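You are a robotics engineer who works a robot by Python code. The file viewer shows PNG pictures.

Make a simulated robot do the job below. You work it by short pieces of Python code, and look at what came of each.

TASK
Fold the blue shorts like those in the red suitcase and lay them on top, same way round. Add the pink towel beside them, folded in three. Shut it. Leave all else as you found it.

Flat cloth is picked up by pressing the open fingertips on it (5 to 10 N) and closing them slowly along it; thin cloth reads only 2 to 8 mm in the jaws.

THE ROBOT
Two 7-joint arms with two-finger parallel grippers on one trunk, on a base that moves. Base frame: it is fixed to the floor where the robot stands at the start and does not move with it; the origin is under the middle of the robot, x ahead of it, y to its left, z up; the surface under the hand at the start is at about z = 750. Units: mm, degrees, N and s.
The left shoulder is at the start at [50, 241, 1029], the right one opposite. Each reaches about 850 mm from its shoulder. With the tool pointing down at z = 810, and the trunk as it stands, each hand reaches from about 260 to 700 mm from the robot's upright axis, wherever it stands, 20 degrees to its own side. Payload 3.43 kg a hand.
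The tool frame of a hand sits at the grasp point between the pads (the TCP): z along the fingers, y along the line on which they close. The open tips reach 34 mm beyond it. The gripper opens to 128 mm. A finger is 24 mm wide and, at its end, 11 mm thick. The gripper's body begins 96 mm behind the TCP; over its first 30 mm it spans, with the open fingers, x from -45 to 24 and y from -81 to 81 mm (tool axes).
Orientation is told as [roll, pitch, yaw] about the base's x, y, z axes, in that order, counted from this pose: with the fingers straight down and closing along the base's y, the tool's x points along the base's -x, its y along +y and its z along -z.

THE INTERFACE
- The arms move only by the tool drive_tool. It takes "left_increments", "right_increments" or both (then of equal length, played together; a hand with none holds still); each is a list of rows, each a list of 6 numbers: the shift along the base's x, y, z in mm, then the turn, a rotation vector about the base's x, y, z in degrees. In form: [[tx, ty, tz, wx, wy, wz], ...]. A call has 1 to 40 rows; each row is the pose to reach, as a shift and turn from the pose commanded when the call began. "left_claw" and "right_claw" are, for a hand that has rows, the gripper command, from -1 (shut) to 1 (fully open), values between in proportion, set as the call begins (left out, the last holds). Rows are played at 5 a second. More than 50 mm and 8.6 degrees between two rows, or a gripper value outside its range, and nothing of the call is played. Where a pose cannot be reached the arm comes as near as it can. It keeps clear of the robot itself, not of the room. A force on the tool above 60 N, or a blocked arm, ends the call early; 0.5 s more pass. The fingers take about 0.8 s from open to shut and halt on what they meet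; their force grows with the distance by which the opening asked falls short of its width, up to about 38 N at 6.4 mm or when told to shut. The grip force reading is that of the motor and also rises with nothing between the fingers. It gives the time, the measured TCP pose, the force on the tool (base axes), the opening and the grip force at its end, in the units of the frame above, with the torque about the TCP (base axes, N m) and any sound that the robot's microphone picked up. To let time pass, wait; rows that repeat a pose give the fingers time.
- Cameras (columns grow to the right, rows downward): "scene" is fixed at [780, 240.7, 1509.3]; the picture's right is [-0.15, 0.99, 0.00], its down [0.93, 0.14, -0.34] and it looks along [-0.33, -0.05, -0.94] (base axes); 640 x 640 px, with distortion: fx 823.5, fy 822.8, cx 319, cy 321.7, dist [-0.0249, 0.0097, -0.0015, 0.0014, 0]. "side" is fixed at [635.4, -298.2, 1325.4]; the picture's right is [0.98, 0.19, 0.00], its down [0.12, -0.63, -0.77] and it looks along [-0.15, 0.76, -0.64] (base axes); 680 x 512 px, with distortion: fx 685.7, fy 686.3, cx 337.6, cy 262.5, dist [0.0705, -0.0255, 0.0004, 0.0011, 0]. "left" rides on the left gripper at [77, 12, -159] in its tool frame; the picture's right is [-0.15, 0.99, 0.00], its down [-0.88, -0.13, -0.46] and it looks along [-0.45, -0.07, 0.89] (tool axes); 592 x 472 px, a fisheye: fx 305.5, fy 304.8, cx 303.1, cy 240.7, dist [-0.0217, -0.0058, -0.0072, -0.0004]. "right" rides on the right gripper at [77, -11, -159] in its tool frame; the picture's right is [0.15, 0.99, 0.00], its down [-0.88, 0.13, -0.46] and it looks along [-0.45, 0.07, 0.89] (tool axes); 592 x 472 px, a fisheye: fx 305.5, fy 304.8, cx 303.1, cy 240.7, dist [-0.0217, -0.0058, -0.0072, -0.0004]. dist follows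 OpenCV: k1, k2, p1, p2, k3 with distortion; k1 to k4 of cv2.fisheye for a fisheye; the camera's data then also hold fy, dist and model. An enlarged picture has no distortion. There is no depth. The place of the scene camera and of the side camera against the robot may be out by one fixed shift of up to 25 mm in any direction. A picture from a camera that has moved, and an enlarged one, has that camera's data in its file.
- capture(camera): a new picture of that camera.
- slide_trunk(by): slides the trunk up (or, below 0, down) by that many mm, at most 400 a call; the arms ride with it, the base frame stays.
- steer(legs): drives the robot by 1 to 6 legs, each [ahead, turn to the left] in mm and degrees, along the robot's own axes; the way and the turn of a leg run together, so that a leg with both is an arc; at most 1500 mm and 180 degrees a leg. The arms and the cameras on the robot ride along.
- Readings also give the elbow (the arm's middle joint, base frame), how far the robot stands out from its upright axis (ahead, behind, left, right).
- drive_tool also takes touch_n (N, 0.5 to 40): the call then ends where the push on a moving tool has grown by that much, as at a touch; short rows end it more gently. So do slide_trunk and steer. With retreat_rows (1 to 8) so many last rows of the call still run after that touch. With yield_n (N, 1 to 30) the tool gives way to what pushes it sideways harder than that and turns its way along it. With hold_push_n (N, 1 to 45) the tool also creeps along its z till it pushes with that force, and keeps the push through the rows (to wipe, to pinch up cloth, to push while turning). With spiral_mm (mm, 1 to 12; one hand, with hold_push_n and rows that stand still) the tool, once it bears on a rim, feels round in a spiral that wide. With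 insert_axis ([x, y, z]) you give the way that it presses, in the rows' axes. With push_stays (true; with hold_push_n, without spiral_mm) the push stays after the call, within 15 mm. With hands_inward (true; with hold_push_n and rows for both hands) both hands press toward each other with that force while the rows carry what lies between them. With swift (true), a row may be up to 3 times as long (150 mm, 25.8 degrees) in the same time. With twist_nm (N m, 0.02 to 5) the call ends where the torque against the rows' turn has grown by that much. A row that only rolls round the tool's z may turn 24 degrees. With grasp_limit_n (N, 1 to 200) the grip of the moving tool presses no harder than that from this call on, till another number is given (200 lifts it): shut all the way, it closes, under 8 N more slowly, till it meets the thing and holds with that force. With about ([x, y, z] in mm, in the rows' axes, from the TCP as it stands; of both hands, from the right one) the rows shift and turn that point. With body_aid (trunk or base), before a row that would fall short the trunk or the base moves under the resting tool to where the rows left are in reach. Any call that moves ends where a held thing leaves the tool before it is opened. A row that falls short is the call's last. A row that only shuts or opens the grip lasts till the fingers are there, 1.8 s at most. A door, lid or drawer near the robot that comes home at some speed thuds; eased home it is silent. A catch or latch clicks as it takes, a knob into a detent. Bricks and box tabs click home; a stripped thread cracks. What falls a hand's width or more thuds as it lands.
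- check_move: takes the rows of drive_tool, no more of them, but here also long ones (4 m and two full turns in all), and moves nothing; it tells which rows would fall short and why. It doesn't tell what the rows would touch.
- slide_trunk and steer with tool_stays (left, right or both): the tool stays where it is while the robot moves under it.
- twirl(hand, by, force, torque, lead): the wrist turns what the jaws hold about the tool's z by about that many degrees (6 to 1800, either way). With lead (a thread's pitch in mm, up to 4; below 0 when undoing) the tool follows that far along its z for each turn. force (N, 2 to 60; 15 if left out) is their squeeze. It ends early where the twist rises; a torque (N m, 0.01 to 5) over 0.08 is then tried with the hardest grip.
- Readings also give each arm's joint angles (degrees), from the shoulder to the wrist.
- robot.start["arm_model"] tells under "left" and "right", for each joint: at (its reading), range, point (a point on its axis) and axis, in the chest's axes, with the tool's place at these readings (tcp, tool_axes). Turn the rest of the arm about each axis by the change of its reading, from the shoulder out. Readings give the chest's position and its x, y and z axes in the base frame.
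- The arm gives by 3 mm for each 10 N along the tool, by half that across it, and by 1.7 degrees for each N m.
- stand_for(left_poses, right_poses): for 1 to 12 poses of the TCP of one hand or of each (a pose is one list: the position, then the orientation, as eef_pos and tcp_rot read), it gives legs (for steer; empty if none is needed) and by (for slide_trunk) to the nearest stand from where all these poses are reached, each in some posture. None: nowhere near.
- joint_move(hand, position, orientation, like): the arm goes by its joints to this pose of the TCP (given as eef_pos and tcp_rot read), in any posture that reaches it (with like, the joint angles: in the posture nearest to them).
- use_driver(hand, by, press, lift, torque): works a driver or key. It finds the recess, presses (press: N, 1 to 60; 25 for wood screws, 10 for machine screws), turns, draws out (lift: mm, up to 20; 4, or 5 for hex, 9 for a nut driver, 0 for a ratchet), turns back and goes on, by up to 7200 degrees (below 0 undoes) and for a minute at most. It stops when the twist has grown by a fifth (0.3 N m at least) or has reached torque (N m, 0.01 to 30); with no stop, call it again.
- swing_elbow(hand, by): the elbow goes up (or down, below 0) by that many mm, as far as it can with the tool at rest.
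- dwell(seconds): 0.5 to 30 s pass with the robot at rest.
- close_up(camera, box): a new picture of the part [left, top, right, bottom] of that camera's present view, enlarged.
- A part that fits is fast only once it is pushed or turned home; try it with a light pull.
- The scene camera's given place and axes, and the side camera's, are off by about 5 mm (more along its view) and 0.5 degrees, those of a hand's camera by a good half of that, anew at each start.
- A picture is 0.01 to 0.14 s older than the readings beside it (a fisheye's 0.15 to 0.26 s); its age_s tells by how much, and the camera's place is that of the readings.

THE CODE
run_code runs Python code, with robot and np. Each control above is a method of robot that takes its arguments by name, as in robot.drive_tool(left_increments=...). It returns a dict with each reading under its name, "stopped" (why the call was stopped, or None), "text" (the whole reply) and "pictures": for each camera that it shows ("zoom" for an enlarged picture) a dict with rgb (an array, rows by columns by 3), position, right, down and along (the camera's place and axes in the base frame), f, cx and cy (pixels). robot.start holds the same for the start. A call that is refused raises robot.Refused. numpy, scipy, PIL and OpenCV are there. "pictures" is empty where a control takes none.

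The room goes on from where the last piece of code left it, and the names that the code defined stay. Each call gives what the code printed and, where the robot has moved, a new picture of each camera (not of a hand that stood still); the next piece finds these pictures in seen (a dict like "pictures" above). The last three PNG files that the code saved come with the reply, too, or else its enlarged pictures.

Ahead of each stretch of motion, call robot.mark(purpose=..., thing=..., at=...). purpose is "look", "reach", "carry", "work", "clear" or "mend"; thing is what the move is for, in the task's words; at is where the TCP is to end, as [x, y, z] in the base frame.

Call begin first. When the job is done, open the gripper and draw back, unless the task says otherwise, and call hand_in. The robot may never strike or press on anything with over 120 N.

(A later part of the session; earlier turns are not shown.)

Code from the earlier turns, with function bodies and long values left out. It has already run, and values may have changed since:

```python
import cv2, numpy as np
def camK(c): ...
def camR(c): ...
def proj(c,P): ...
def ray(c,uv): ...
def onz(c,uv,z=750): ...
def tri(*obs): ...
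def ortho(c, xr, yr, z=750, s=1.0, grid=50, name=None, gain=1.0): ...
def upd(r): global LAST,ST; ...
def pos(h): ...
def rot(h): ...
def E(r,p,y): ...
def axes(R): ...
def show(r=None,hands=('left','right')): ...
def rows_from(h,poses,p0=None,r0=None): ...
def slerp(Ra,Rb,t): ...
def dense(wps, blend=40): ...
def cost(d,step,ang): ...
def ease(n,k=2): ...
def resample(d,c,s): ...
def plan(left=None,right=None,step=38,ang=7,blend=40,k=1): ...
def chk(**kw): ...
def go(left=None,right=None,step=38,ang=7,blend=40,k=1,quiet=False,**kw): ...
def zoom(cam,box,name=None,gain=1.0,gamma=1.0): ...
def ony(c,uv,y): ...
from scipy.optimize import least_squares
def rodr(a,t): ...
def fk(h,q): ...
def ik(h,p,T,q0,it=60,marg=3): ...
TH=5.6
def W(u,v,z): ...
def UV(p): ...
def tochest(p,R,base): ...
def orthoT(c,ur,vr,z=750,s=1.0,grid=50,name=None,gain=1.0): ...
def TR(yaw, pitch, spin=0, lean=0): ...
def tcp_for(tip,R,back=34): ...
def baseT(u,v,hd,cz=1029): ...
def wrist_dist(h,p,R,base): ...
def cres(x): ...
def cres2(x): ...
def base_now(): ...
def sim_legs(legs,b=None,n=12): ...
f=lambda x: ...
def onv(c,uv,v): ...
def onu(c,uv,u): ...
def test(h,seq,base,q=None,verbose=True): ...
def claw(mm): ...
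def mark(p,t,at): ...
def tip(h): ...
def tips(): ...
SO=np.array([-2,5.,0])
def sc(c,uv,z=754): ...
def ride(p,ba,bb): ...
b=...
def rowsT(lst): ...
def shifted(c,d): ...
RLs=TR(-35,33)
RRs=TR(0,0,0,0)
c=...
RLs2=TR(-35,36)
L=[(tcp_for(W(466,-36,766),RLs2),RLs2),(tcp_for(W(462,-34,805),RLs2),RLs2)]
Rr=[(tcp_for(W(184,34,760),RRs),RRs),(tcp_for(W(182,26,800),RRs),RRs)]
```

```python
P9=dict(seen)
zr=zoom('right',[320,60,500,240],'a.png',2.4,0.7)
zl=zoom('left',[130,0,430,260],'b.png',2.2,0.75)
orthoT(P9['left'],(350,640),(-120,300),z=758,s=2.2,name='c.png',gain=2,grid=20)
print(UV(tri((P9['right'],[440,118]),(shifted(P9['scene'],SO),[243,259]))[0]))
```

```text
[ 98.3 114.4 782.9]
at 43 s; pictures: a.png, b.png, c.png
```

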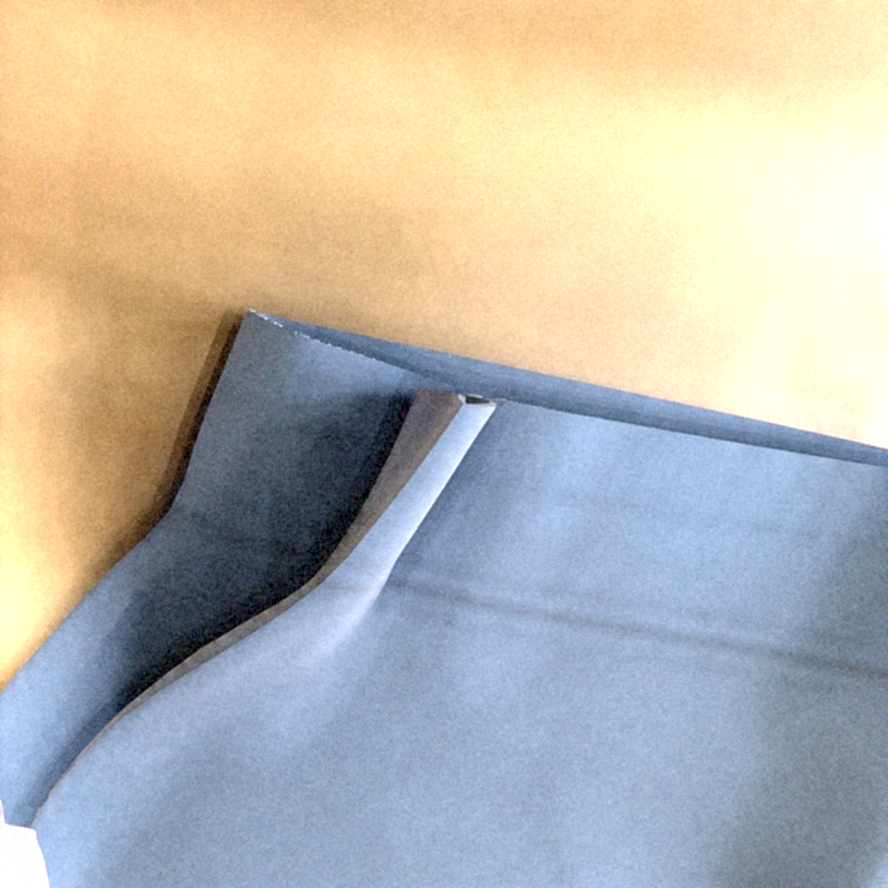

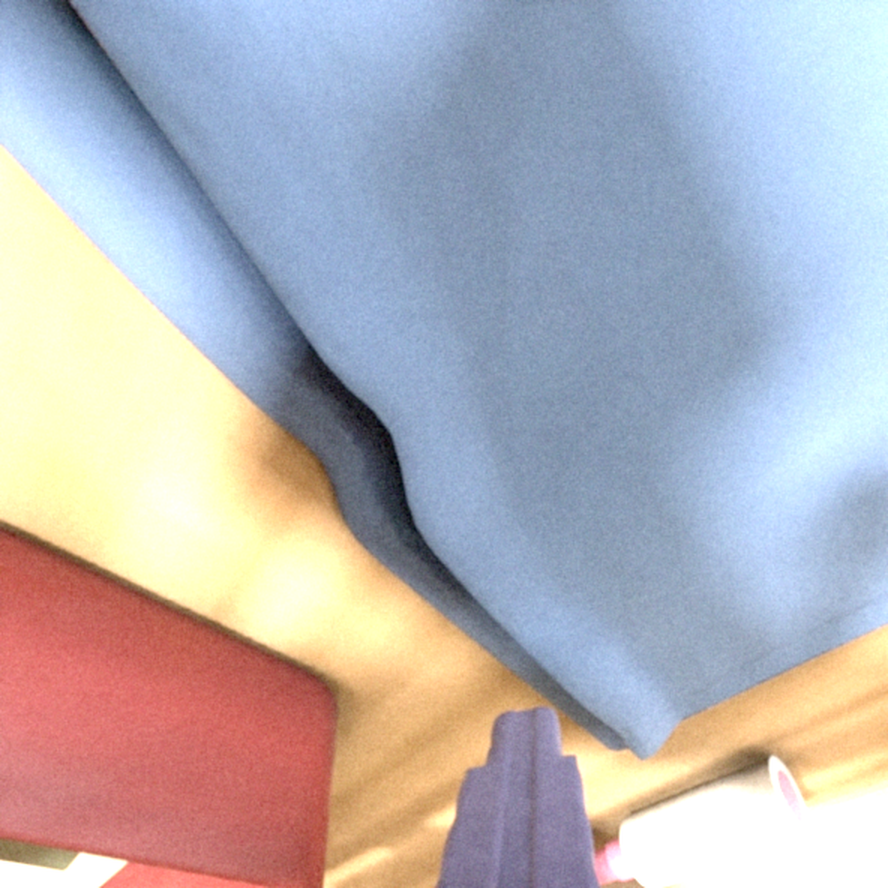

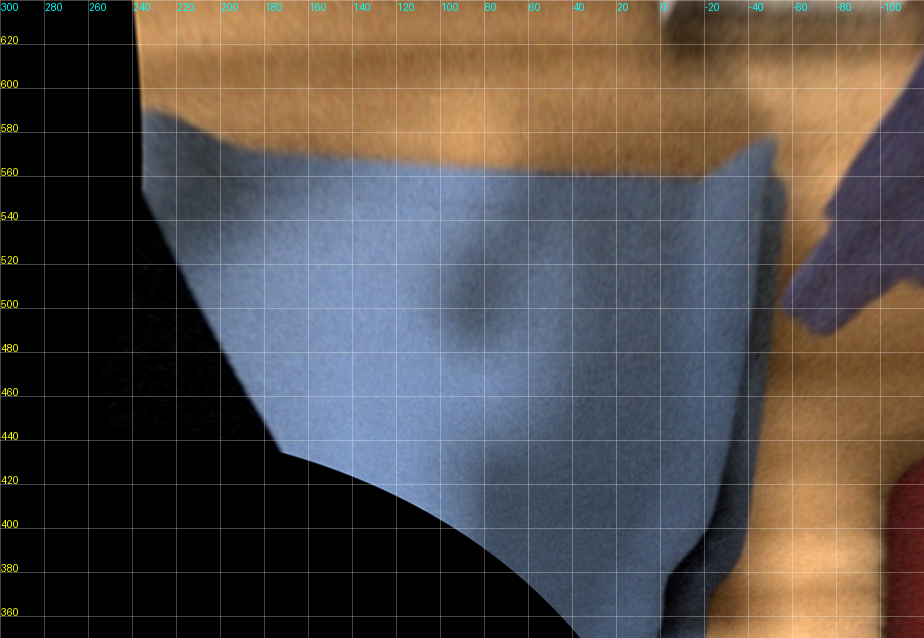

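```python
def G(pitch,splay,yaw=0,spin=-90): return E(0,0,TH+yaw)*E(0,-pitch,0)*E(splay,0,0)*E(0,0,spin)
def T_(u,v,z,R): return (tcp_for(W(u,v,z),R),R)
GL=G(0,-12); GR=G(0,12)
L=[T_(400,170,850,TR(-50,20)),T_(230,290,830,G(0,-14))]
Rr=[T_(140,100,822,G(0,4,0,-50)),T_(118,142,800,G(0,0))]
ql=test('left',L+[T_(156,238,757,GL)],b)[-1][0]; qr=test('right',Rr+[T_(118,62,760,G(0,0)),T_(156,105,757,GR)],b)[-1][0]
print('edge grip')
for bb in (baseT(-510,250,0),baseT(-510,330,-15),baseT(-540,330,-19)):
    print(bb)
    q1=test('left',[T_(-60,280,850,G(45,-10)),T_(-8,270,754,G(90,-10))],bb,ql)[-1][0]; q2=test('right',[T_(-60,140,850,G(45,12)),T_(-8,140,754,G(90,12))],bb,qr)[-1][0]
print('case')
bb=baseT(-225,-200,-5,1200)
test('left',[T_(250,-170,1320,G(70,-10)),T_(370,-170,1220,G(45,-10)),T_(135,-170,1030,G(15,-10)),T_(350,-170,800,G(5,-10))],bb,q1)
test('right',[T_(250,-310,1320,G(70,12)),T_(370,-310,1220,G(45,12)),T_(135,-310,1030,G(15,12)),T_(350,-310,800,G(5,12))],bb,q2);
```

```text
left [393. 179. 882.] err 0.1 [ 76.  30. -56.  91.  69. -98.  21.] elbow [247. 495. 973.] wristC [493. 169.  75.]
left [230. 298. 863.] err 0.0 [  65.   54.  -47.  127.   92. -102.   -3.] elbow [194. 623. 960.] wristC [351. 242.  63.]
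left [156. 245. 790.] err 0.0 [ 60.  43. -60. 136.  77. -99.  14.] elbow [208. 571. 917.] wristC [301. 160.  -8.]
right [140.  98. 856.] err 0.1 [100.  23. -89. 114. -78.  87. -58.] elbow [  27. -197. 1083.] wristC [355. -46.  62.]
right [118. 142. 834.] err 0.2 [103.  13. -94. 115. -79.  84.  -8.] elbow [  55. -151. 1097.] wristC [314.   4.  41.]
right [118.  62. 794.] err 0.0 [ 99.  28. -99. 121. -85.  82. -17.] elbow [  13. -216. 1072.] wristC [340. -72.   1.]
right [156.  98. 790.] err 0.1 [ 94.  28. -96. 113. -83.  74. -25.] elbow [  16. -216. 1047.] wristC [380. -72.  -8.]
edge grip
(np.float64(-149.96169893052127), np.float64(199.03957111829158), 5.6, 1029)
left [-84. 286. 874.] err 0.0 [  76.   26.  -76.  135.   40. -102.    2.] elbow [-180.  611.  966.] wristC [262.  77.   9.]
left [-41. 276. 754.] err 0.1 [  59.   21. -118.  112.  -42.  -96.   20.] elbow [-210.  587.  871.] wristC [ 236.   67. -275.]
right [-84. 133. 874.] err 11.5 [ 105.   48. -102.  141. -128.   74.    6.] elbow [-245. -209. 1083.] wristC [ 277. -161.   15.]
right [-41. 133. 754.] err 80.8 [  97.   -3. -144.  123. -161.  112.   62.] elbow [-152.   38. 1053.] wristC [ 232.  -66. -207.]
(np.float64(-157.7683309112532), np.float64(278.65776311683805), -9.4, 1029)
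left [-84. 286. 874.] err 0.1 [  81.   24.  -81.  135.   42. -112.   18.] elbow [-93. 580. 989.] wristC [254.  65.   9.]
left [-41. 276. 754.] err 0.0 [  60.   17. -118.  110.  -34. -112.   22.] elbow [-133.  556.  869.] wristC [ 231.   48. -275.]
right [-84. 133. 874.] err 0.1 [  98.   50.  -97.  134. -127.   60.  -14.] elbow [-375. -187. 1058.] wristC [ 318. -170.    8.]
right [-41. 133. 754.] err 0.1 [  -9.   12.  -22.  112. -160.    9. -102.] elbow [-567.   34.  725.] wristC [ 293. -176. -275.]
(np.float64(-187.62515291070815), np.float64(275.73027612406355), -13.4, 1029)
left [-84. 286. 874.] err 0.0 [  78.   31.  -77.  135.   40. -111.   13.] elbow [-112.  587.  974.] wristC [277.  92.   9.]
left [-41. 276. 754.] err 0.0 [  64.   21. -121.  110.  -29. -112.   27.] elbow [-136.  546.  891.] wristC [ 256.   74. -275.]
right [-84. 133. 874.] err 0.1 [  97.   41.  -96.  123. -125.   57.  -19.] elbow [-402. -173. 1056.] wristC [ 358. -137.    8.]
right [-41. 133. 754.] err 0.1 [   1.   10.  -27.  104. -160.   10. -100.] elbow [-567.   35.  723.] wristC [ 333. -145. -275.]
case
left [ 219. -164. 1331.] err 0.0 [ 110.   26.  -59.  127.   55. -112.   -8.] elbow [ 121.  132. 1308.] wristC [218.  96. 211.]
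left [ 346. -164. 1244.] err 0.1 [ 99.  26. -62.  99.  62. -98. -25.] elbow [ 137.  131. 1254.] wristC [399. 112. 208.]
left [ 126. -164. 1062.] err 0.1 [  80.   28.  -61.  132.   82. -108.   11.] elbow [ 136.  141. 1161.] wristC [283. 102.  87.]
left [ 347. -164.  833.] err 0.1 [ 64.  20. -72.  69.  67. -78. -40.] elbow [ 124.   99. 1077.] wristC [ 543.  125. -135.]
right [ 219. -317. 1331.] err 0.2 [  89.   23.  -37.  129. -133.  112.  -31.] elbow [  84. -578. 1213.] wristC [ 240. -146.  210.]
right [ 346. -317. 1244.] err 0.0 [  85.   18.  -42.   96. -127.  102.  -44.] elbow [  95. -554. 1189.] wristC [ 421. -130.  207.]
right [ 126. -317. 1062.] err 0.1 [  70.   31.  -49.  131. -100.  111.   -8.] elbow [  50. -615. 1117.] wristC [ 305. -140.   85.]
right [ 347. -317.  833.] err 0.3 [  61.   14.  -62.   61. -117.   82.  -56.] elbow [  70. -523. 1061.] wristC [ 564. -117. -137.]
at 43 s; pictures: none, as the robot has not moved
```

```python
L=[T_(400,170,850,TR(-50,20)),T_(235,295,835,G(0,-14))]
Rr=[T_(140,95,830,G(0,4,0,-45)),T_(116,142,805,G(0,0))]
c=chk(left=L,right=Rr,blend=60)
if 'every row' in c['text']:
    mark('mend','flatten the waist corner of the blue shorts',W(116,62,794))
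    go(left=L,right=Rr,blend=60,ang=8)
    go(right=[T_(116,142,759,G(0,0)),T_(114,66,758,G(0,0)),T_(114,60,790,G(0,0))],step=14,blend=7); tips()
```

```text
every row is in reach
t 45.8 stopped: None
left p [585.9, 325.3, 867.8] r [0.1, -14.2, -84.3] F [0.3, -2.1, 0.8] open 0.0 g 21.3 elb [511.0, 645.0, 967.0]
right p [483.5, 152.9, 838.9] r [-0.1, -0.1, -84.5] F [-1.0, -1.9, 5.4] open 0.0 g 30.3 elb [450.0, -145.0, 1100.0]
t 48.6 stopped: None
right p [490.0, 70.1, 824.2] r [-0.1, 0.4, -84.4] F [-1.6, -1.6, 5.4] open 0.0 g 29.8 elb [408.0, -219.0, 1091.0]
left tipUV [235.  294.9 834.9]
right tipUV [114.3  59.5 790.2]
at 49 s; pictures: scene, right, left, side
```

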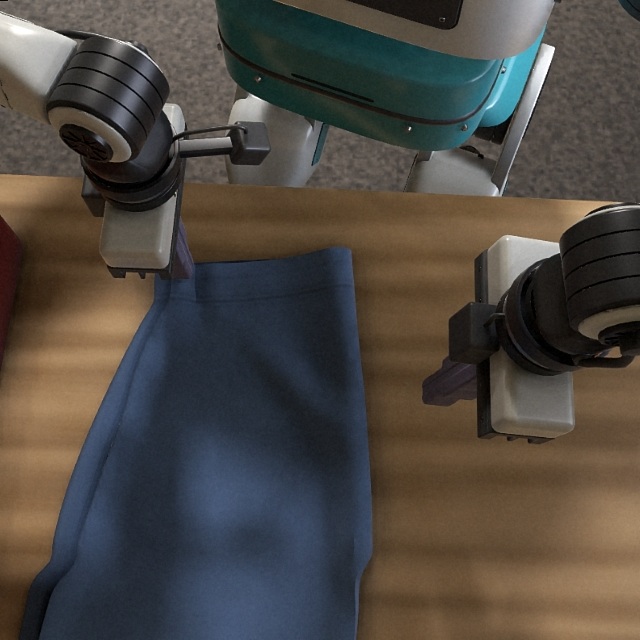

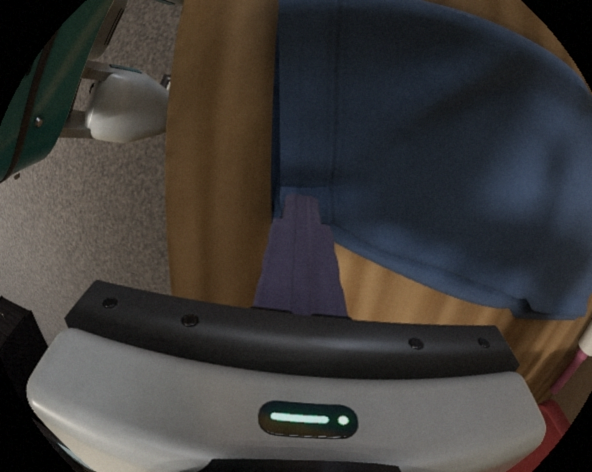

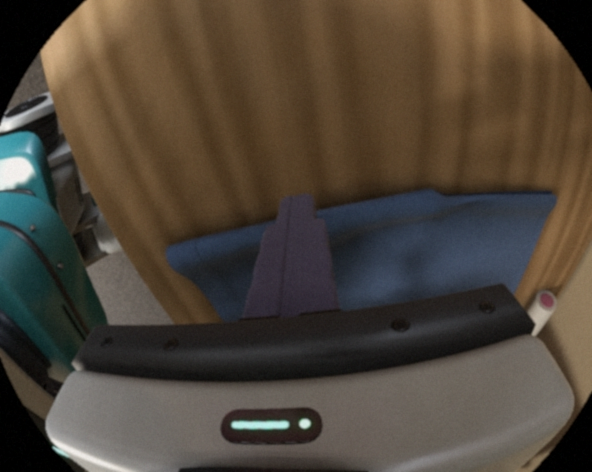

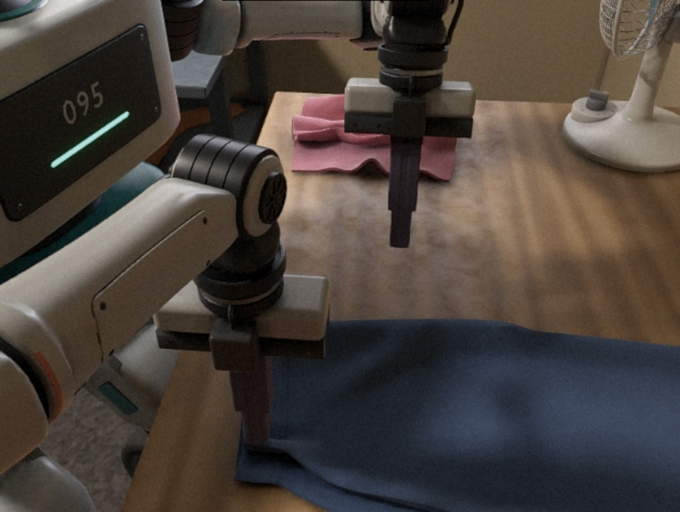

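```python
P10=dict(seen)
zr=zoom('right',[240,130,380,270],'a.png',2.4,0.7)
zs=zoom('side',[220,410,340,512],'b.png',2.6,0.7)
orthoT(shifted(P10['scene'],SO),(50,450),(-100,320),z=758,s=2,name='c.png',gain=1.8,grid=20)
print(UV(onz(P10['left'],[[167,247],[436,191],[556,195]],758)))
```

```text
[[ 71.1 220.9 758. ]
 [369.1 247.7 758. ]
 [562.6 226.4 758. ]]
at 49 s; pictures: a.png, b.png, c.png
```

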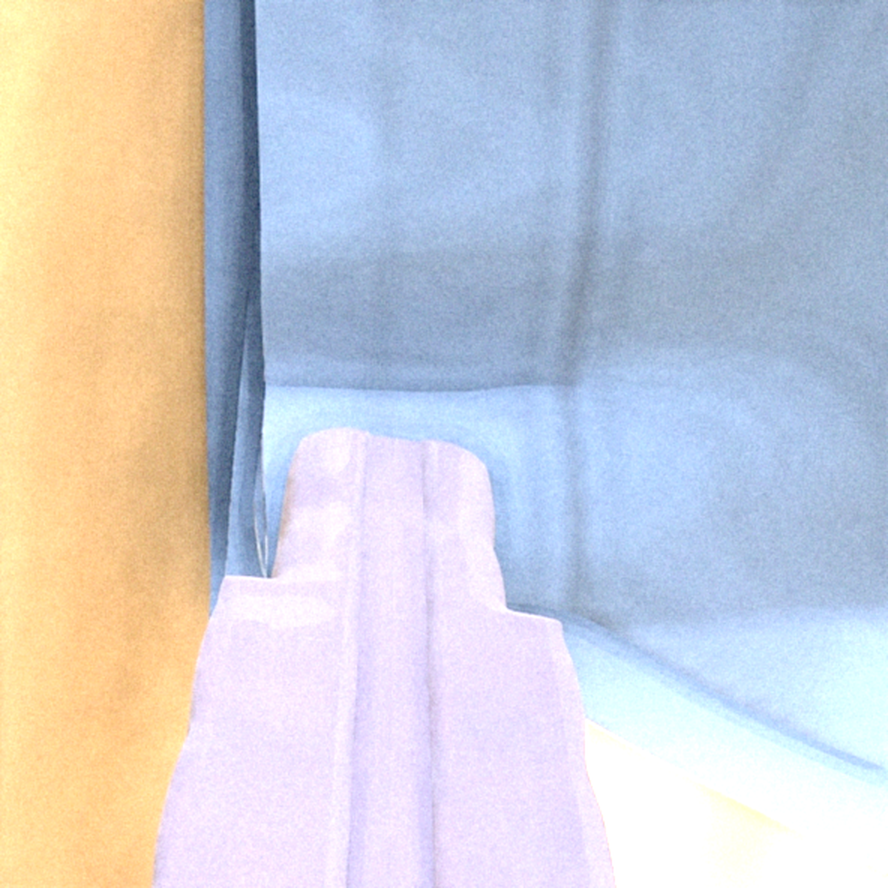

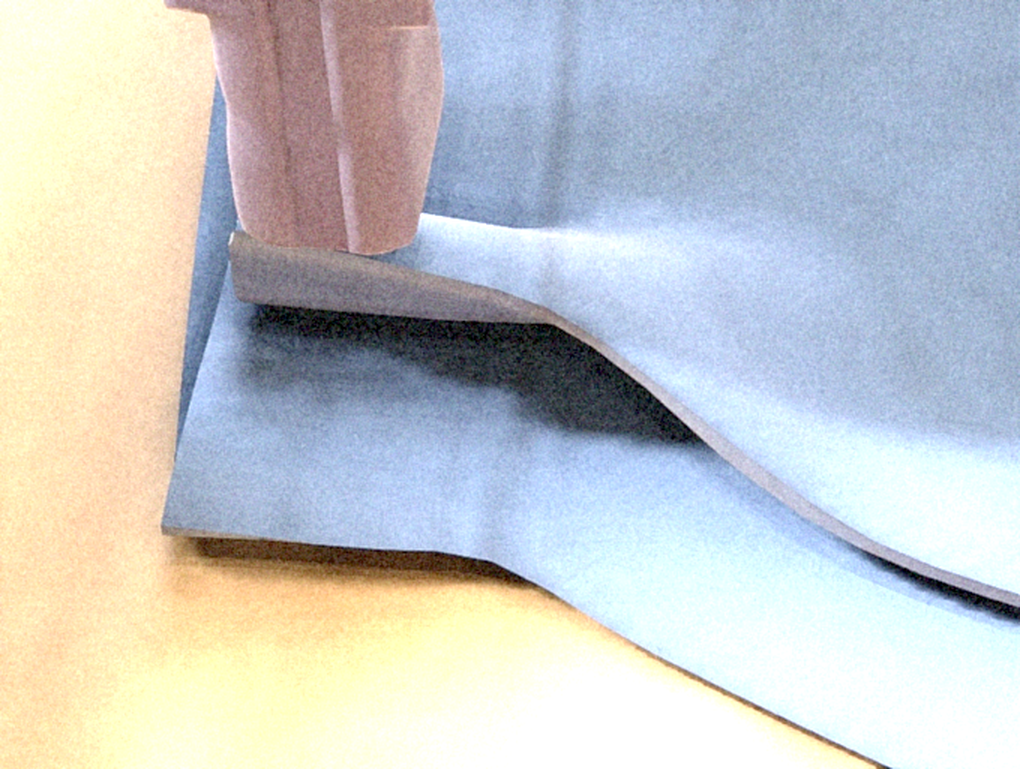

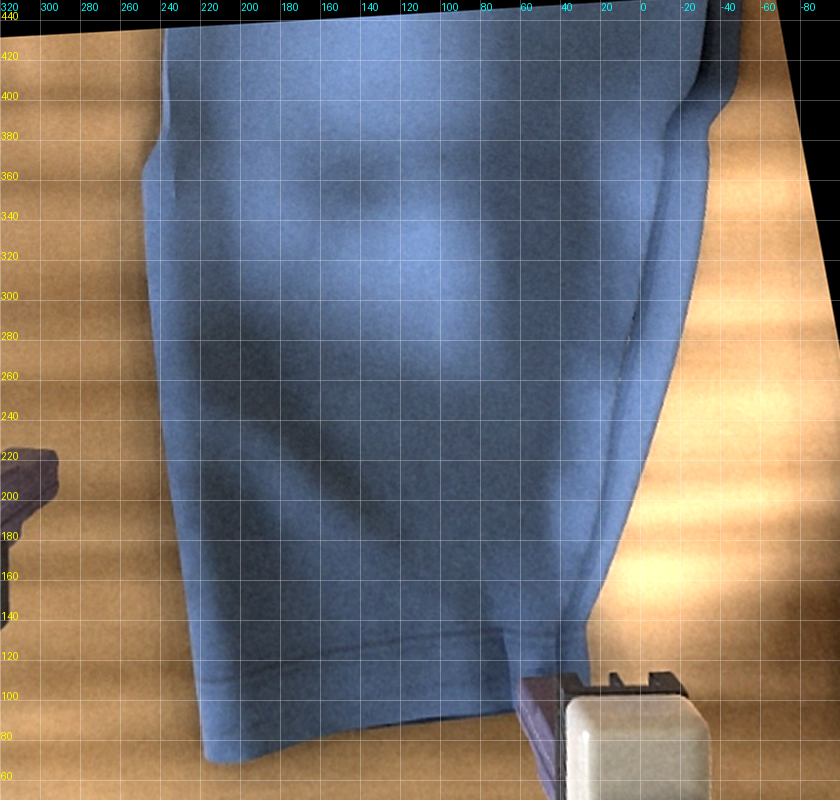

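```python
def virt(pose,bv):
    # pose (p,R) as seen from a virtual base bv -> same chest-frame pose at the present base
    b0=base_now(); D=E(0,0,b0[2]-bv[2])
    return (D.apply(np.asarray(pose[0])-[bv[0],bv[1],bv[3]])+[b0[0],b0[1],b0[3]], D*pose[1])
def vchk(Ls,Rs):
    kw={}
    if Ls: kw['left_increments']=rows_from('left',Ls)
    if Rs: kw['right_increments']=rows_from('right',Rs)
    t=robot.check_move(**kw)['text']; return t
for (ub,vb,hd,vw) in ((-515,290,0,200),(-550,295,0,200),(-540,200,0,150),(-540,360,-19,150)):
  for pg in (60,75):
    bb=baseT(ub,vb,hd); bc=baseT(ub,vb,hd,1200); bs=baseT(-225,-200,-5,1200)
    def seq(side):
        sp=-18 if side>0 else 16; dv=62*side
        s=[virt(T_(140,130+dv,800,G(35,sp)),bb),virt(T_(140,130+dv,757,G(35,sp)),bb),virt(T_(17,vw+dv,757,G(35,sp)),bb),virt(T_(-70,vw+dv,810,G(pg,sp)),bb),virt(T_(-8,vw+dv,754,G(pg,sp)),bb),
           virt(T_(30,vw+dv,950,G(pg,sp)),bb),virt(T_(30,vw+dv,1300,G(60,sp)),bc),virt(T_(370,-240+dv,1240,G(45,sp)),bs),virt(T_(135,-240+dv,1030,G(15,sp)),bs),virt(T_(350,-240+dv,800,G(3,sp)),bs)]
        return s
    print((ub,vb,hd,vw,pg),vchk(seq(1),seq(-1))[:600])
```

```text
(-515, 290, 0, 200, 60) right hand would fall short: row 4, 5 (row 4: joint 4, 5 at its end (1 is at the shoulder); short by 31.0 mm and 7.0 degrees; another posture of the arm reaches the last pose; with body_aid the robot looks for a place from which the rows are in reach)
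(-515, 290, 0, 200, 75) right hand would fall short: row 4, 5, 6 (row 4: joint 5 at its end (1 is at the shoulder); short by 57.0 mm and 22.0 degrees; another posture of the arm reaches the last pose; with body_aid the robot looks for a place from which the rows are in reach)
(-550, 295, 0, 200, 60) right hand would fall short: row 4, 5 (row 4: joint 5 at its end (1 is at the shoulder); short by 18.0 mm and 4.0 degrees; another posture of the arm reaches the last pose; with body_aid the robot looks for a place from which the rows are in reach)
(-550, 295, 0, 200, 75) right hand would fall short: row 4, 5, 6 (row 4: joint 5 at its end (1 is at the shoulder); short by 51.0 mm and 20.0 degrees; another posture of the arm reaches the last pose; with body_aid the robot looks for a place from which the rows are in reach)
(-540, 200, 0, 150, 60) right hand would fall short: row 4, 5, 6 (row 4: joint 5 at its end (1 is at the shoulder); short by 22.0 mm and 5.0 degrees; another posture of the arm reaches the last pose; with body_aid the robot looks for a place from which the rows are in reach)
(-540, 200, 0, 150, 75) right hand would fall short: row 4, 5, 6 (row 4: joint 5 at its end (1 is at the shoulder); short by 53.0 mm and 20.0 degrees; another posture of the arm reaches the last pose; with body_aid the robot looks for a place from which the rows are in reach)
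(-540, 360, -19, 150, 60) every row is in reach
(-540, 360, -19, 150, 75) every row is in reach
at 49 s; pictures: scene, side
```

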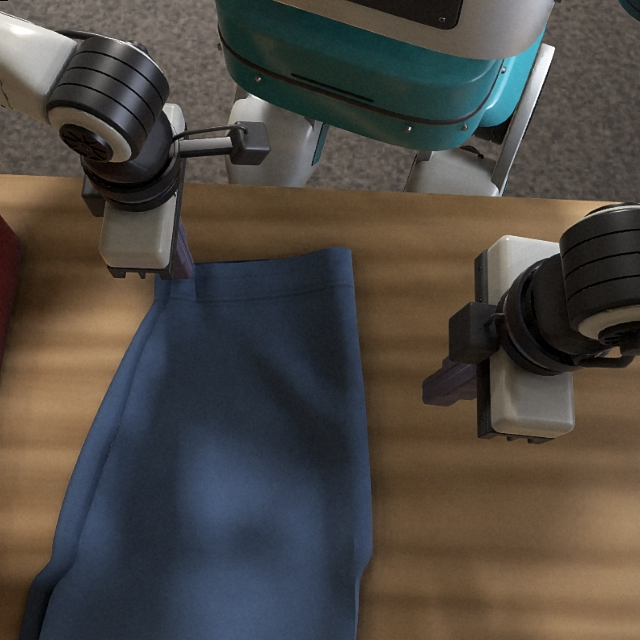

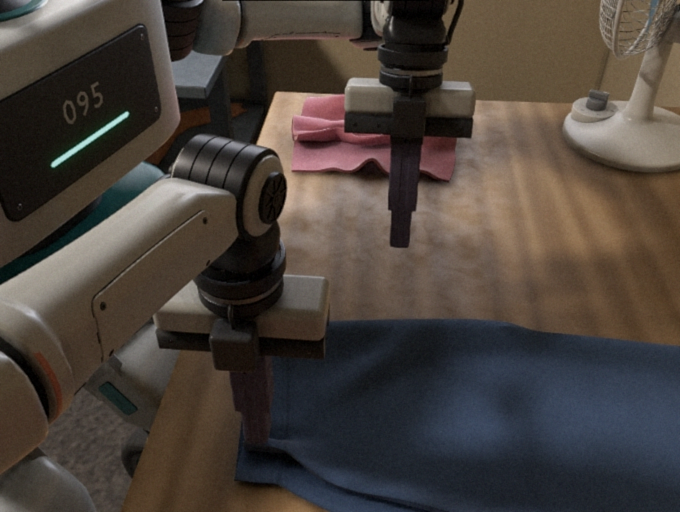

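```python
GL=G(0,-14); GR=G(0,13)
L=[T_(150,203,792,GL),T_(138,192,772,GL)]; Rr=[T_(145,68,795,GR),T_(153,70,772,GR)]
c=chk(left=L,right=Rr)
if 'every row' in c['text']:
    mark('reach','waist of the blue shorts',W(138,200,790))
    go(left=L,right=Rr,step=28,blend=20)
    go(left=[T_(138,192,755,GL)],right=[T_(153,70,755,GR)],step=4,touch_n=5); tips()
```

```text
every row is in reach
t 50.4 stopped: None
left p [499.0, 212.6, 804.2] r [0.1, -14.1, -84.3] F [2.0, -3.4, 2.5] open 0.0 g 20.4 elb [557.0, 541.0, 920.0]
right p [528.6, 77.1, 804.9] r [-0.1, 12.8, -84.3] F [-1.1, -2.1, 5.4] open 0.0 g 29.7 elb [395.0, -241.0, 1053.0]
t 52.4 stopped: stopped in row 6 (left hand): the force on the tool changed by as much as was asked; the commanded pose now lies on the row's line, as far along as the tool got
left p [499.9, 213.2, 791.3] r [0.0, -14.1, -84.7] F [-0.7, -0.7, 2.0] open 0.0 g 21.3 elb [553.0, 545.0, 914.0]
right p [528.3, 77.6, 791.0] r [-0.1, 12.8, -84.3] F [0.0, -0.6, 1.5] open 0.0 g 29.2 elb [396.0, -240.0, 1050.0]
left tipUV [138.1 192.4 758.3]
right tipUV [153.1  70.5 757.8]
at 52 s; pictures: scene, right, left, side
```

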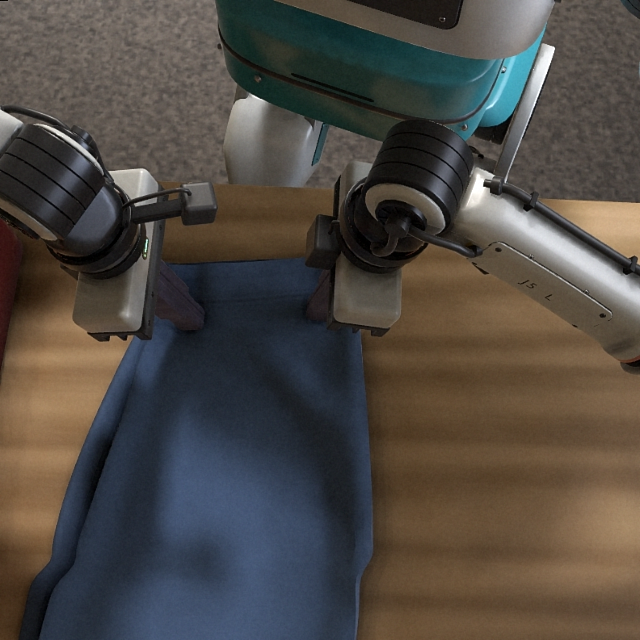

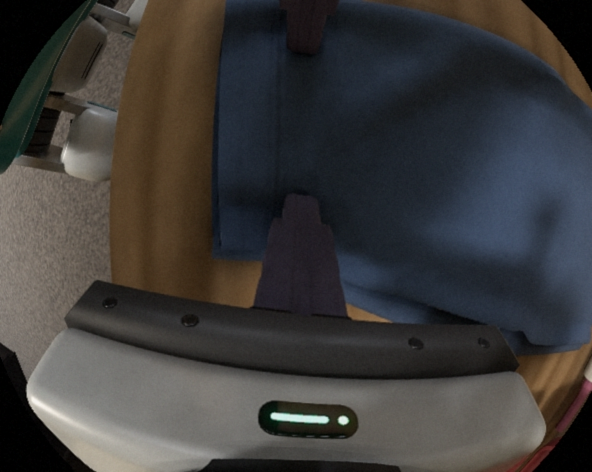

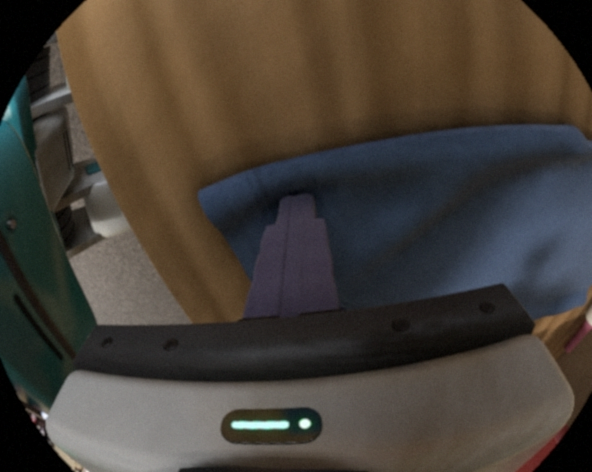

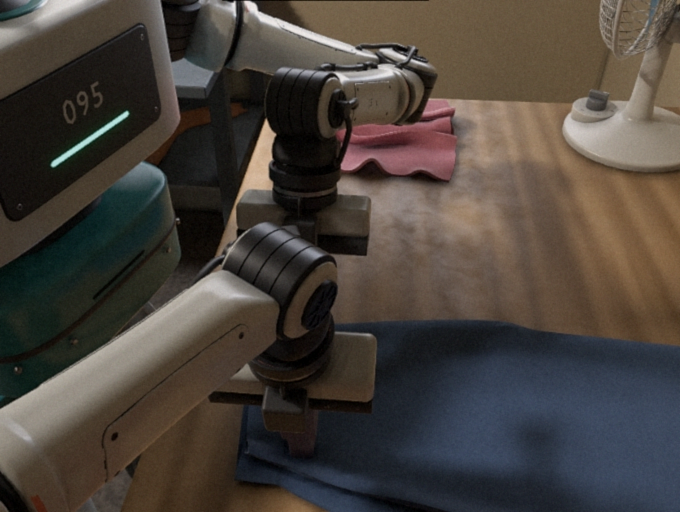

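```python
b=base_now()
def ends(x):
    t=sim_legs([list(x)])[-1]; return [UV(ride(tip(h),b,(*t,0))) for h in('left','right')]
s=least_squares(lambda x:[e[0]-19 for e in ends(x)],[-130,-6]); print(s.x,ends(s.x))
mark('carry','slide the waist of the blue shorts over the table edge',W(19,205,791))
r=upd(robot.steer(legs=[[float(s.x[0]),float(s.x[1])]])); show(); tips(); b=base_now(); print(UV([b[0],b[1],0]),b[2]-TH)
```

```text
[-120.   -7.] [array([ 19. , 199.4, 758.3]), array([ 19. ,  76.6, 757.8])]
t 54.0 stopped: None
left p [383.3, 207.6, 791.3] r [-0.1, -14.1, -91.9] F [-2.0, 0.7, 0.8] open 0.0 g 21.5 elb [478.0, 531.0, 914.0]
right p [394.1, 69.5, 791.1] r [0.2, 12.9, -91.4] F [-1.4, 0.5, 2.1] open 0.0 g 29.4 elb [223.0, -230.0, 1050.0]
left tipUV [ 20.4 198.3 758.3]
right tipUV [ 19.9  75.5 758. ]
[-289.5  284.7    0. ] -25.97029711472033
at 54 s; pictures: scene, right, left, side
```

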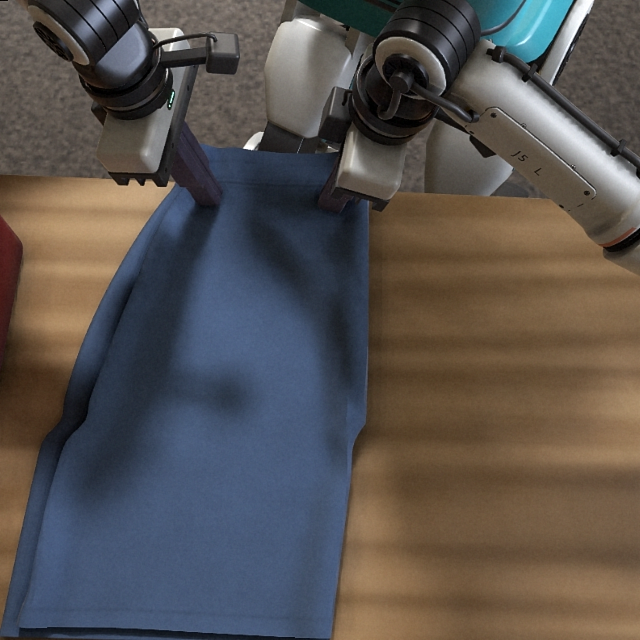

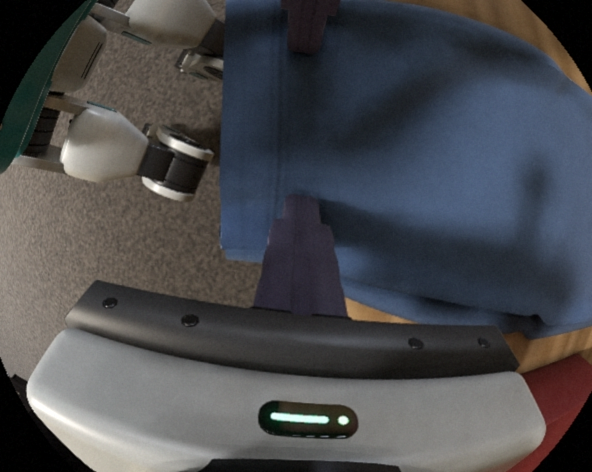

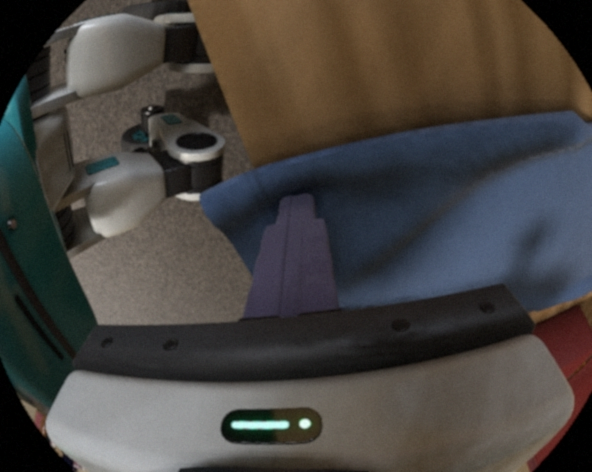

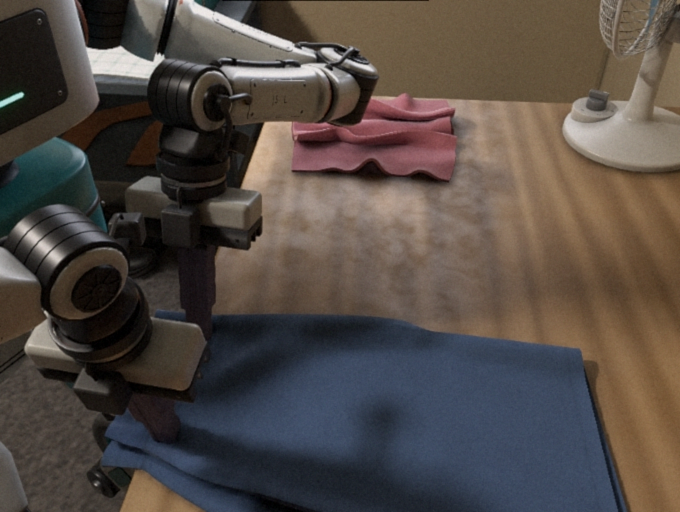

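```python
P11=dict(seen)
orthoT(shifted(P11['scene'],SO),(-80,470),(-120,320),z=757,s=1.7,name='c.png',gain=1.5,grid=20)
print('L cam corner',UV(onz(P11['left'],[[200,196],[253,166]],757)),'table edge',UV(onz(P11['left'],[[252,160],[215,70]],751)))
print('R cam',UV(onz(P11['right'],[[224,260],[220,150],[224,20]],755)))
print(UV(tri((P11['left'],[200,196]),(shifted(P11['side'],[3,-13,0]),[157,312]))[0]),UV(tri((P11['right'],[224,260]),(shifted(P11['side'],[3,-13,0]),[103,464]))[0]))
t=sim_legs([[-245,7]])[-1]; print(UV([t[0],t[1],0]),t[2]-TH)
mark('reach','overhanging waist of the blue shorts',W(-41,200,763))
go(left=[(pos('left')+[0,0,38],None)],right=[(pos('right')+[0,0,38],None)],step=20)
r=upd(robot.steer(legs=[[-245,7]])); show(); tips(); b=base_now(); print(UV([b[0],b[1],0]),b[2]-TH)
```

```text
L cam corner [[-41.  232.8 757. ]
 [  1.4 241.9 757. ]] table edge [[  0.7 243.6 751. ]
 [  0.3 306.3 751. ]]
R cam [[-36.8  40.9 755. ]
 [-37.8 119.8 755. ]
 [-40.4 221.6 755. ]]
[-42.3 232.9 758. ] [-39.6  36.9 742.5]
[-515.8  378.3    0. ] -18.97029711472034
t 55.0 stopped: None
left p [382.8, 208.4, 829.3] r [0.0, -14.0, -91.9] F [-0.8, 0.6, -0.1] open 0.0 g 20.4 elb [490.0, 525.0, 948.0]
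right p [393.4, 69.5, 829.5] r [0.3, 12.9, -91.4] F [0.1, -0.4, -0.3] open 0.0 g 29.1 elb [220.0, -230.0, 1068.0]
t 56.9 stopped: None
left p [157.1, 315.3, 829.2] r [0.0, -14.1, -85.2] F [-1.4, -0.8, -0.6] open 0.0 g 20.6 elb [227.0, 642.0, 948.0]
right p [183.8, 178.7, 829.2] r [0.3, 12.9, -84.7] F [-0.8, -0.4, 0.0] open 0.0 g 29.1 elb [46.0, -139.0, 1068.0]
left tipUV [-193.2  327.5  796.2]
right tipUV [-179.6  204.8  796.1]
[-510.9  376.7    0. ] -19.298543041060697
at 57 s; pictures: scene, right, left, side, c.png
```

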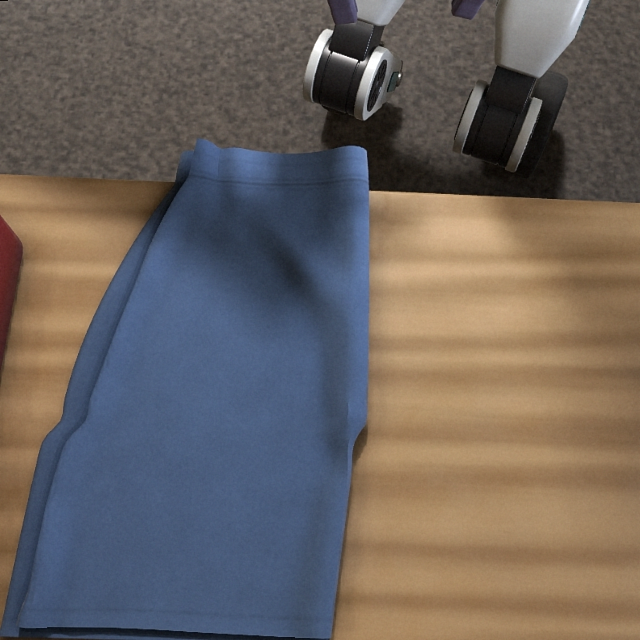

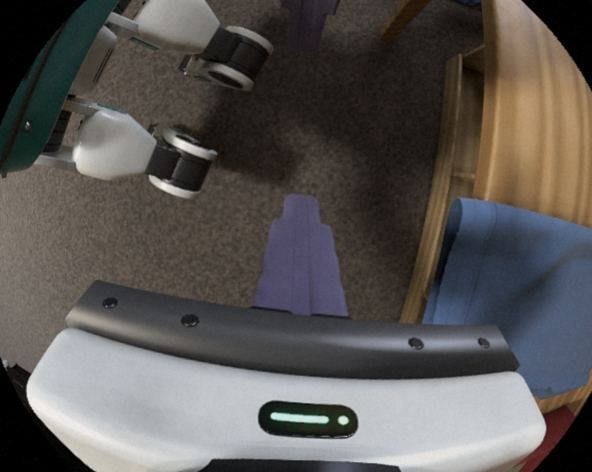

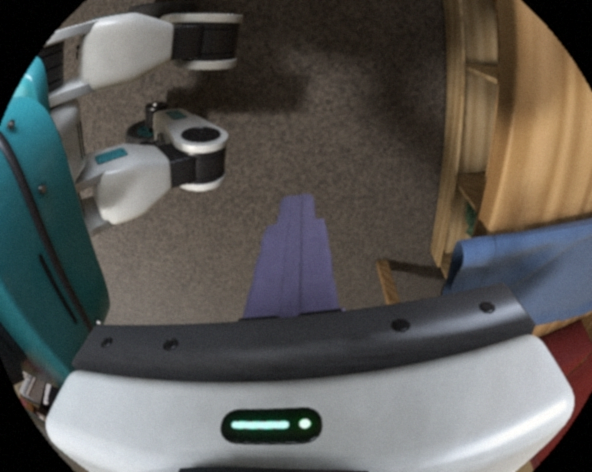

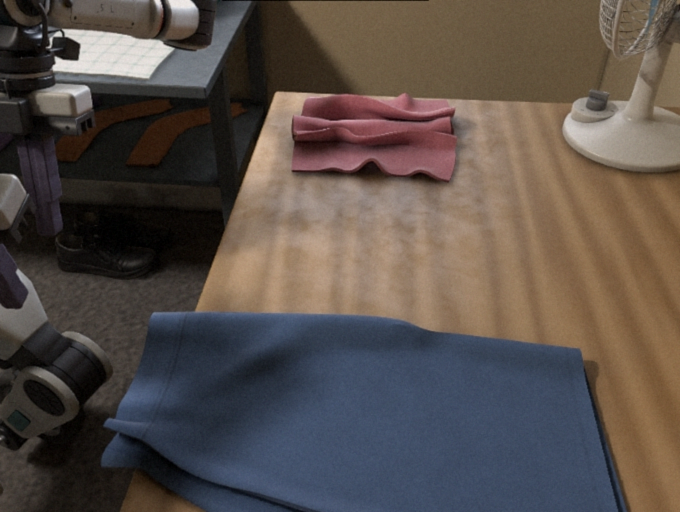

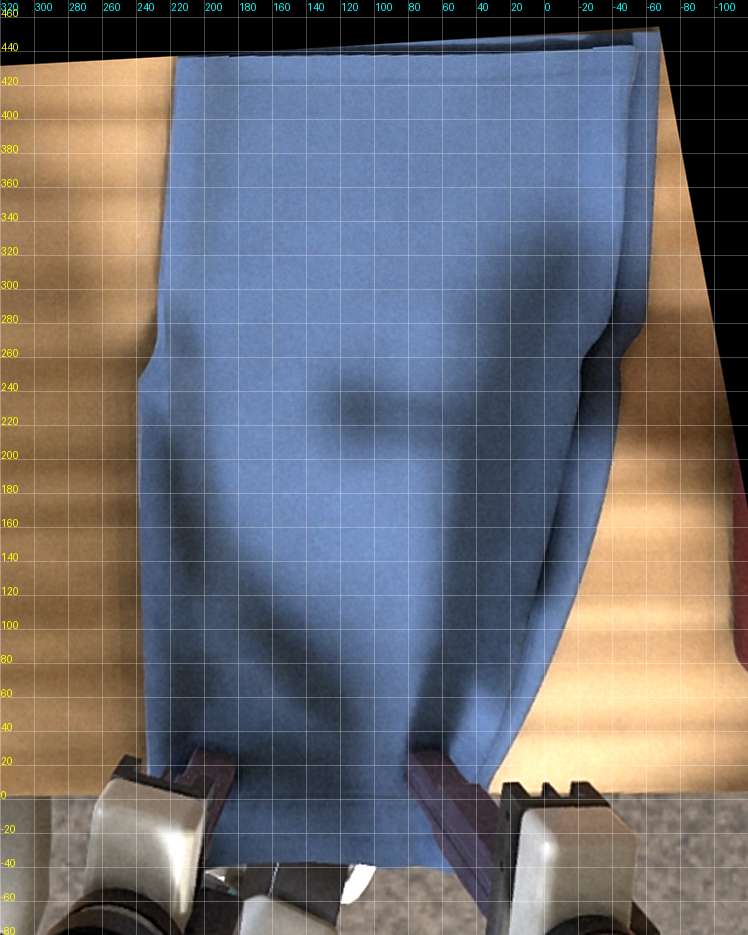

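```python
HL=G(72,-15); HR=G(72,16)
def along(T,d): return (T[0]+axes(T[1])[:,2]*d,T[1])
gL=T_(-5,198,754,HL); gR=T_(-5,68,754,HR)
L=[T_(-110,255,790,G(45,-15)),along(gL,-55)]; Rr=[T_(-110,105,790,G(45,15)),along(gR,-55)]
test('left',L+[gL],b); test('right',Rr+[gR],b)
c=chk(left=L+[gL],right=Rr+[gR],blend=60)
if 'every row' in c['text']:
    go(left=L,right=Rr,blend=60,left_claw=claw(72),right_claw=claw(72)); tips()
```

```text
left [-133.  264.  813.] err 0.0 [  79.   14.  -95.  132.   33. -111.   33.] elbow [-83. 539. 969.] wristC [221.  23. -55.]
left [-87. 221. 781.] err 0.2 [  86.   -3. -123.  115.   15. -112.   45.] elbow [-105.  456.  995.] wristC [ 227.  -21. -178.]
left [-36. 207. 764.] err 0.1 [  86.   -0. -125.  107.   14. -102.   44.] elbow [-99. 468. 997.] wristC [ 279.  -17. -195.]
right [-133.   96.  813.] err 0.1 [  87.   67. -100.  134. -130.   43.  -32.] elbow [-504. -176. 1019.] wristC [ 317. -251.  -55.]
right [-86.  43. 780.] err 0.1 [  17.   63.  -42.  120. -161.   16.  -46.] elbow [-576. -141.  886.] wristC [ 329. -307. -179.]
right [-36.  59. 764.] err 0.3 [  27.   53.  -50.  111. -159.   18.  -50.] elbow [-526. -127.  859.] wristC [ 371. -276. -195.]
every row is in reach
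t 60.3 stopped: None
left p [273.5, 211.4, 780.5] r [72.5, -4.7, -98.5] F [-3.1, 1.9, 0.0] open 72.2 g 0.0 elb [231.0, 436.0, 1005.0]
right p [291.5, 34.9, 780.6] r [72.6, 4.8, -69.3] F [0.0, 0.9, 0.3] open 71.6 g 0.0 elb [-176.0, -198.0, 888.0]
left tipUV [-56.1 212.3 770.3]
right tipUV [-55.6  52.8 770.5]
at 60 s; pictures: scene, right, left, side
```

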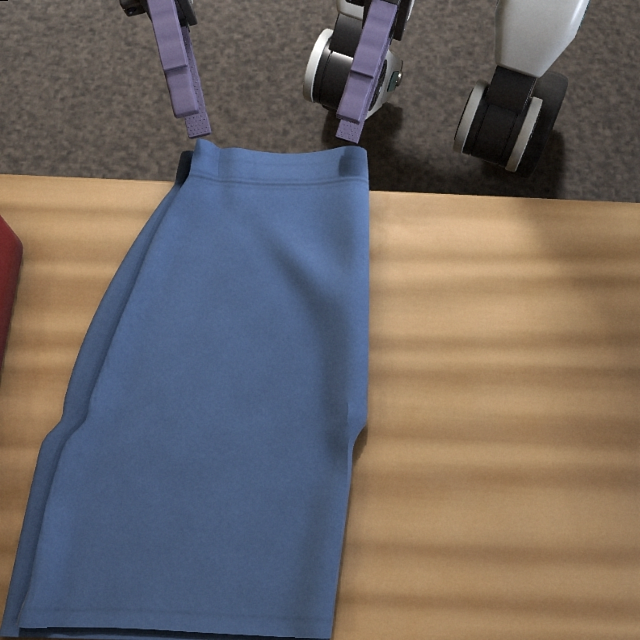

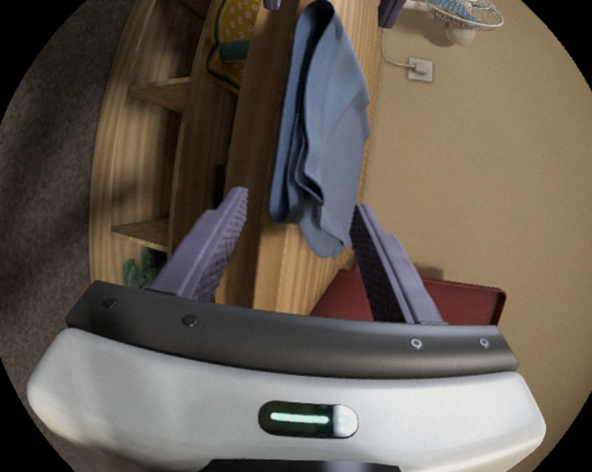

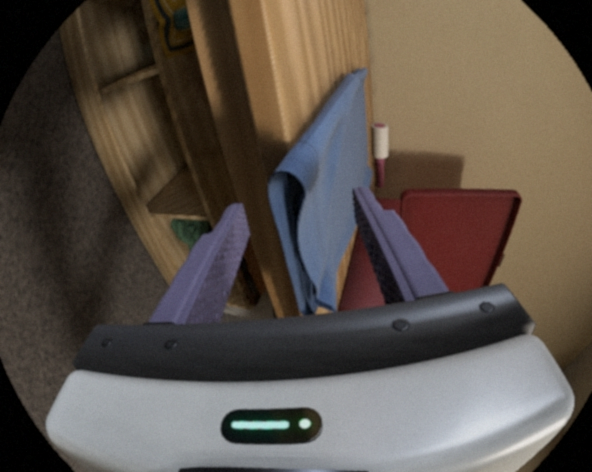

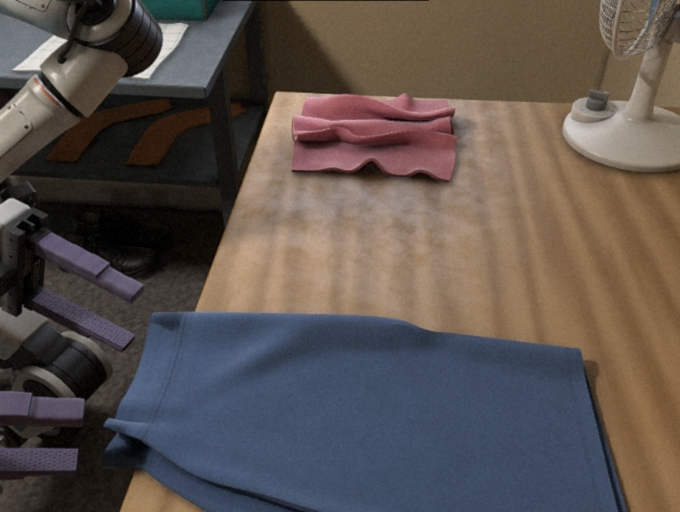

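```python
P12=dict(seen)
zr=zoom('right',[240,130,380,270],'a.png',1.5,0.8)
zl=zoom('left',[360,120,560,320],'b.png',1.6,0.8)
for h in('left','right'): print(h,proj(P12[h],[[635.4,-298.2,1325.4],[780,240.7,1509.3]]))
u=proj(P12['left'],[[635.4,-298.2,1325.4]])[0]
zc=zoom('left',[500,230,592,380],'c.png',1.3,0.9); print(proj(zc,[[635.4,-298.2,1325.4]])*1.5)
print('lid',onv(P12['left'],[[404,193],[516,191],[521,200]],-114))
```

```text
left [[552.1 325.9]
 [632.  135.3]]
right [[546.2 420.5]
 [617.  206. ]]
[[335.7 435.1]]
lid [[ 469.6 -114.   850.2]
 [ 539.3 -114.  1195.7]
 [ 494.5 -114.  1198.6]]
at 60 s; pictures: a.png, b.png, c.png
```

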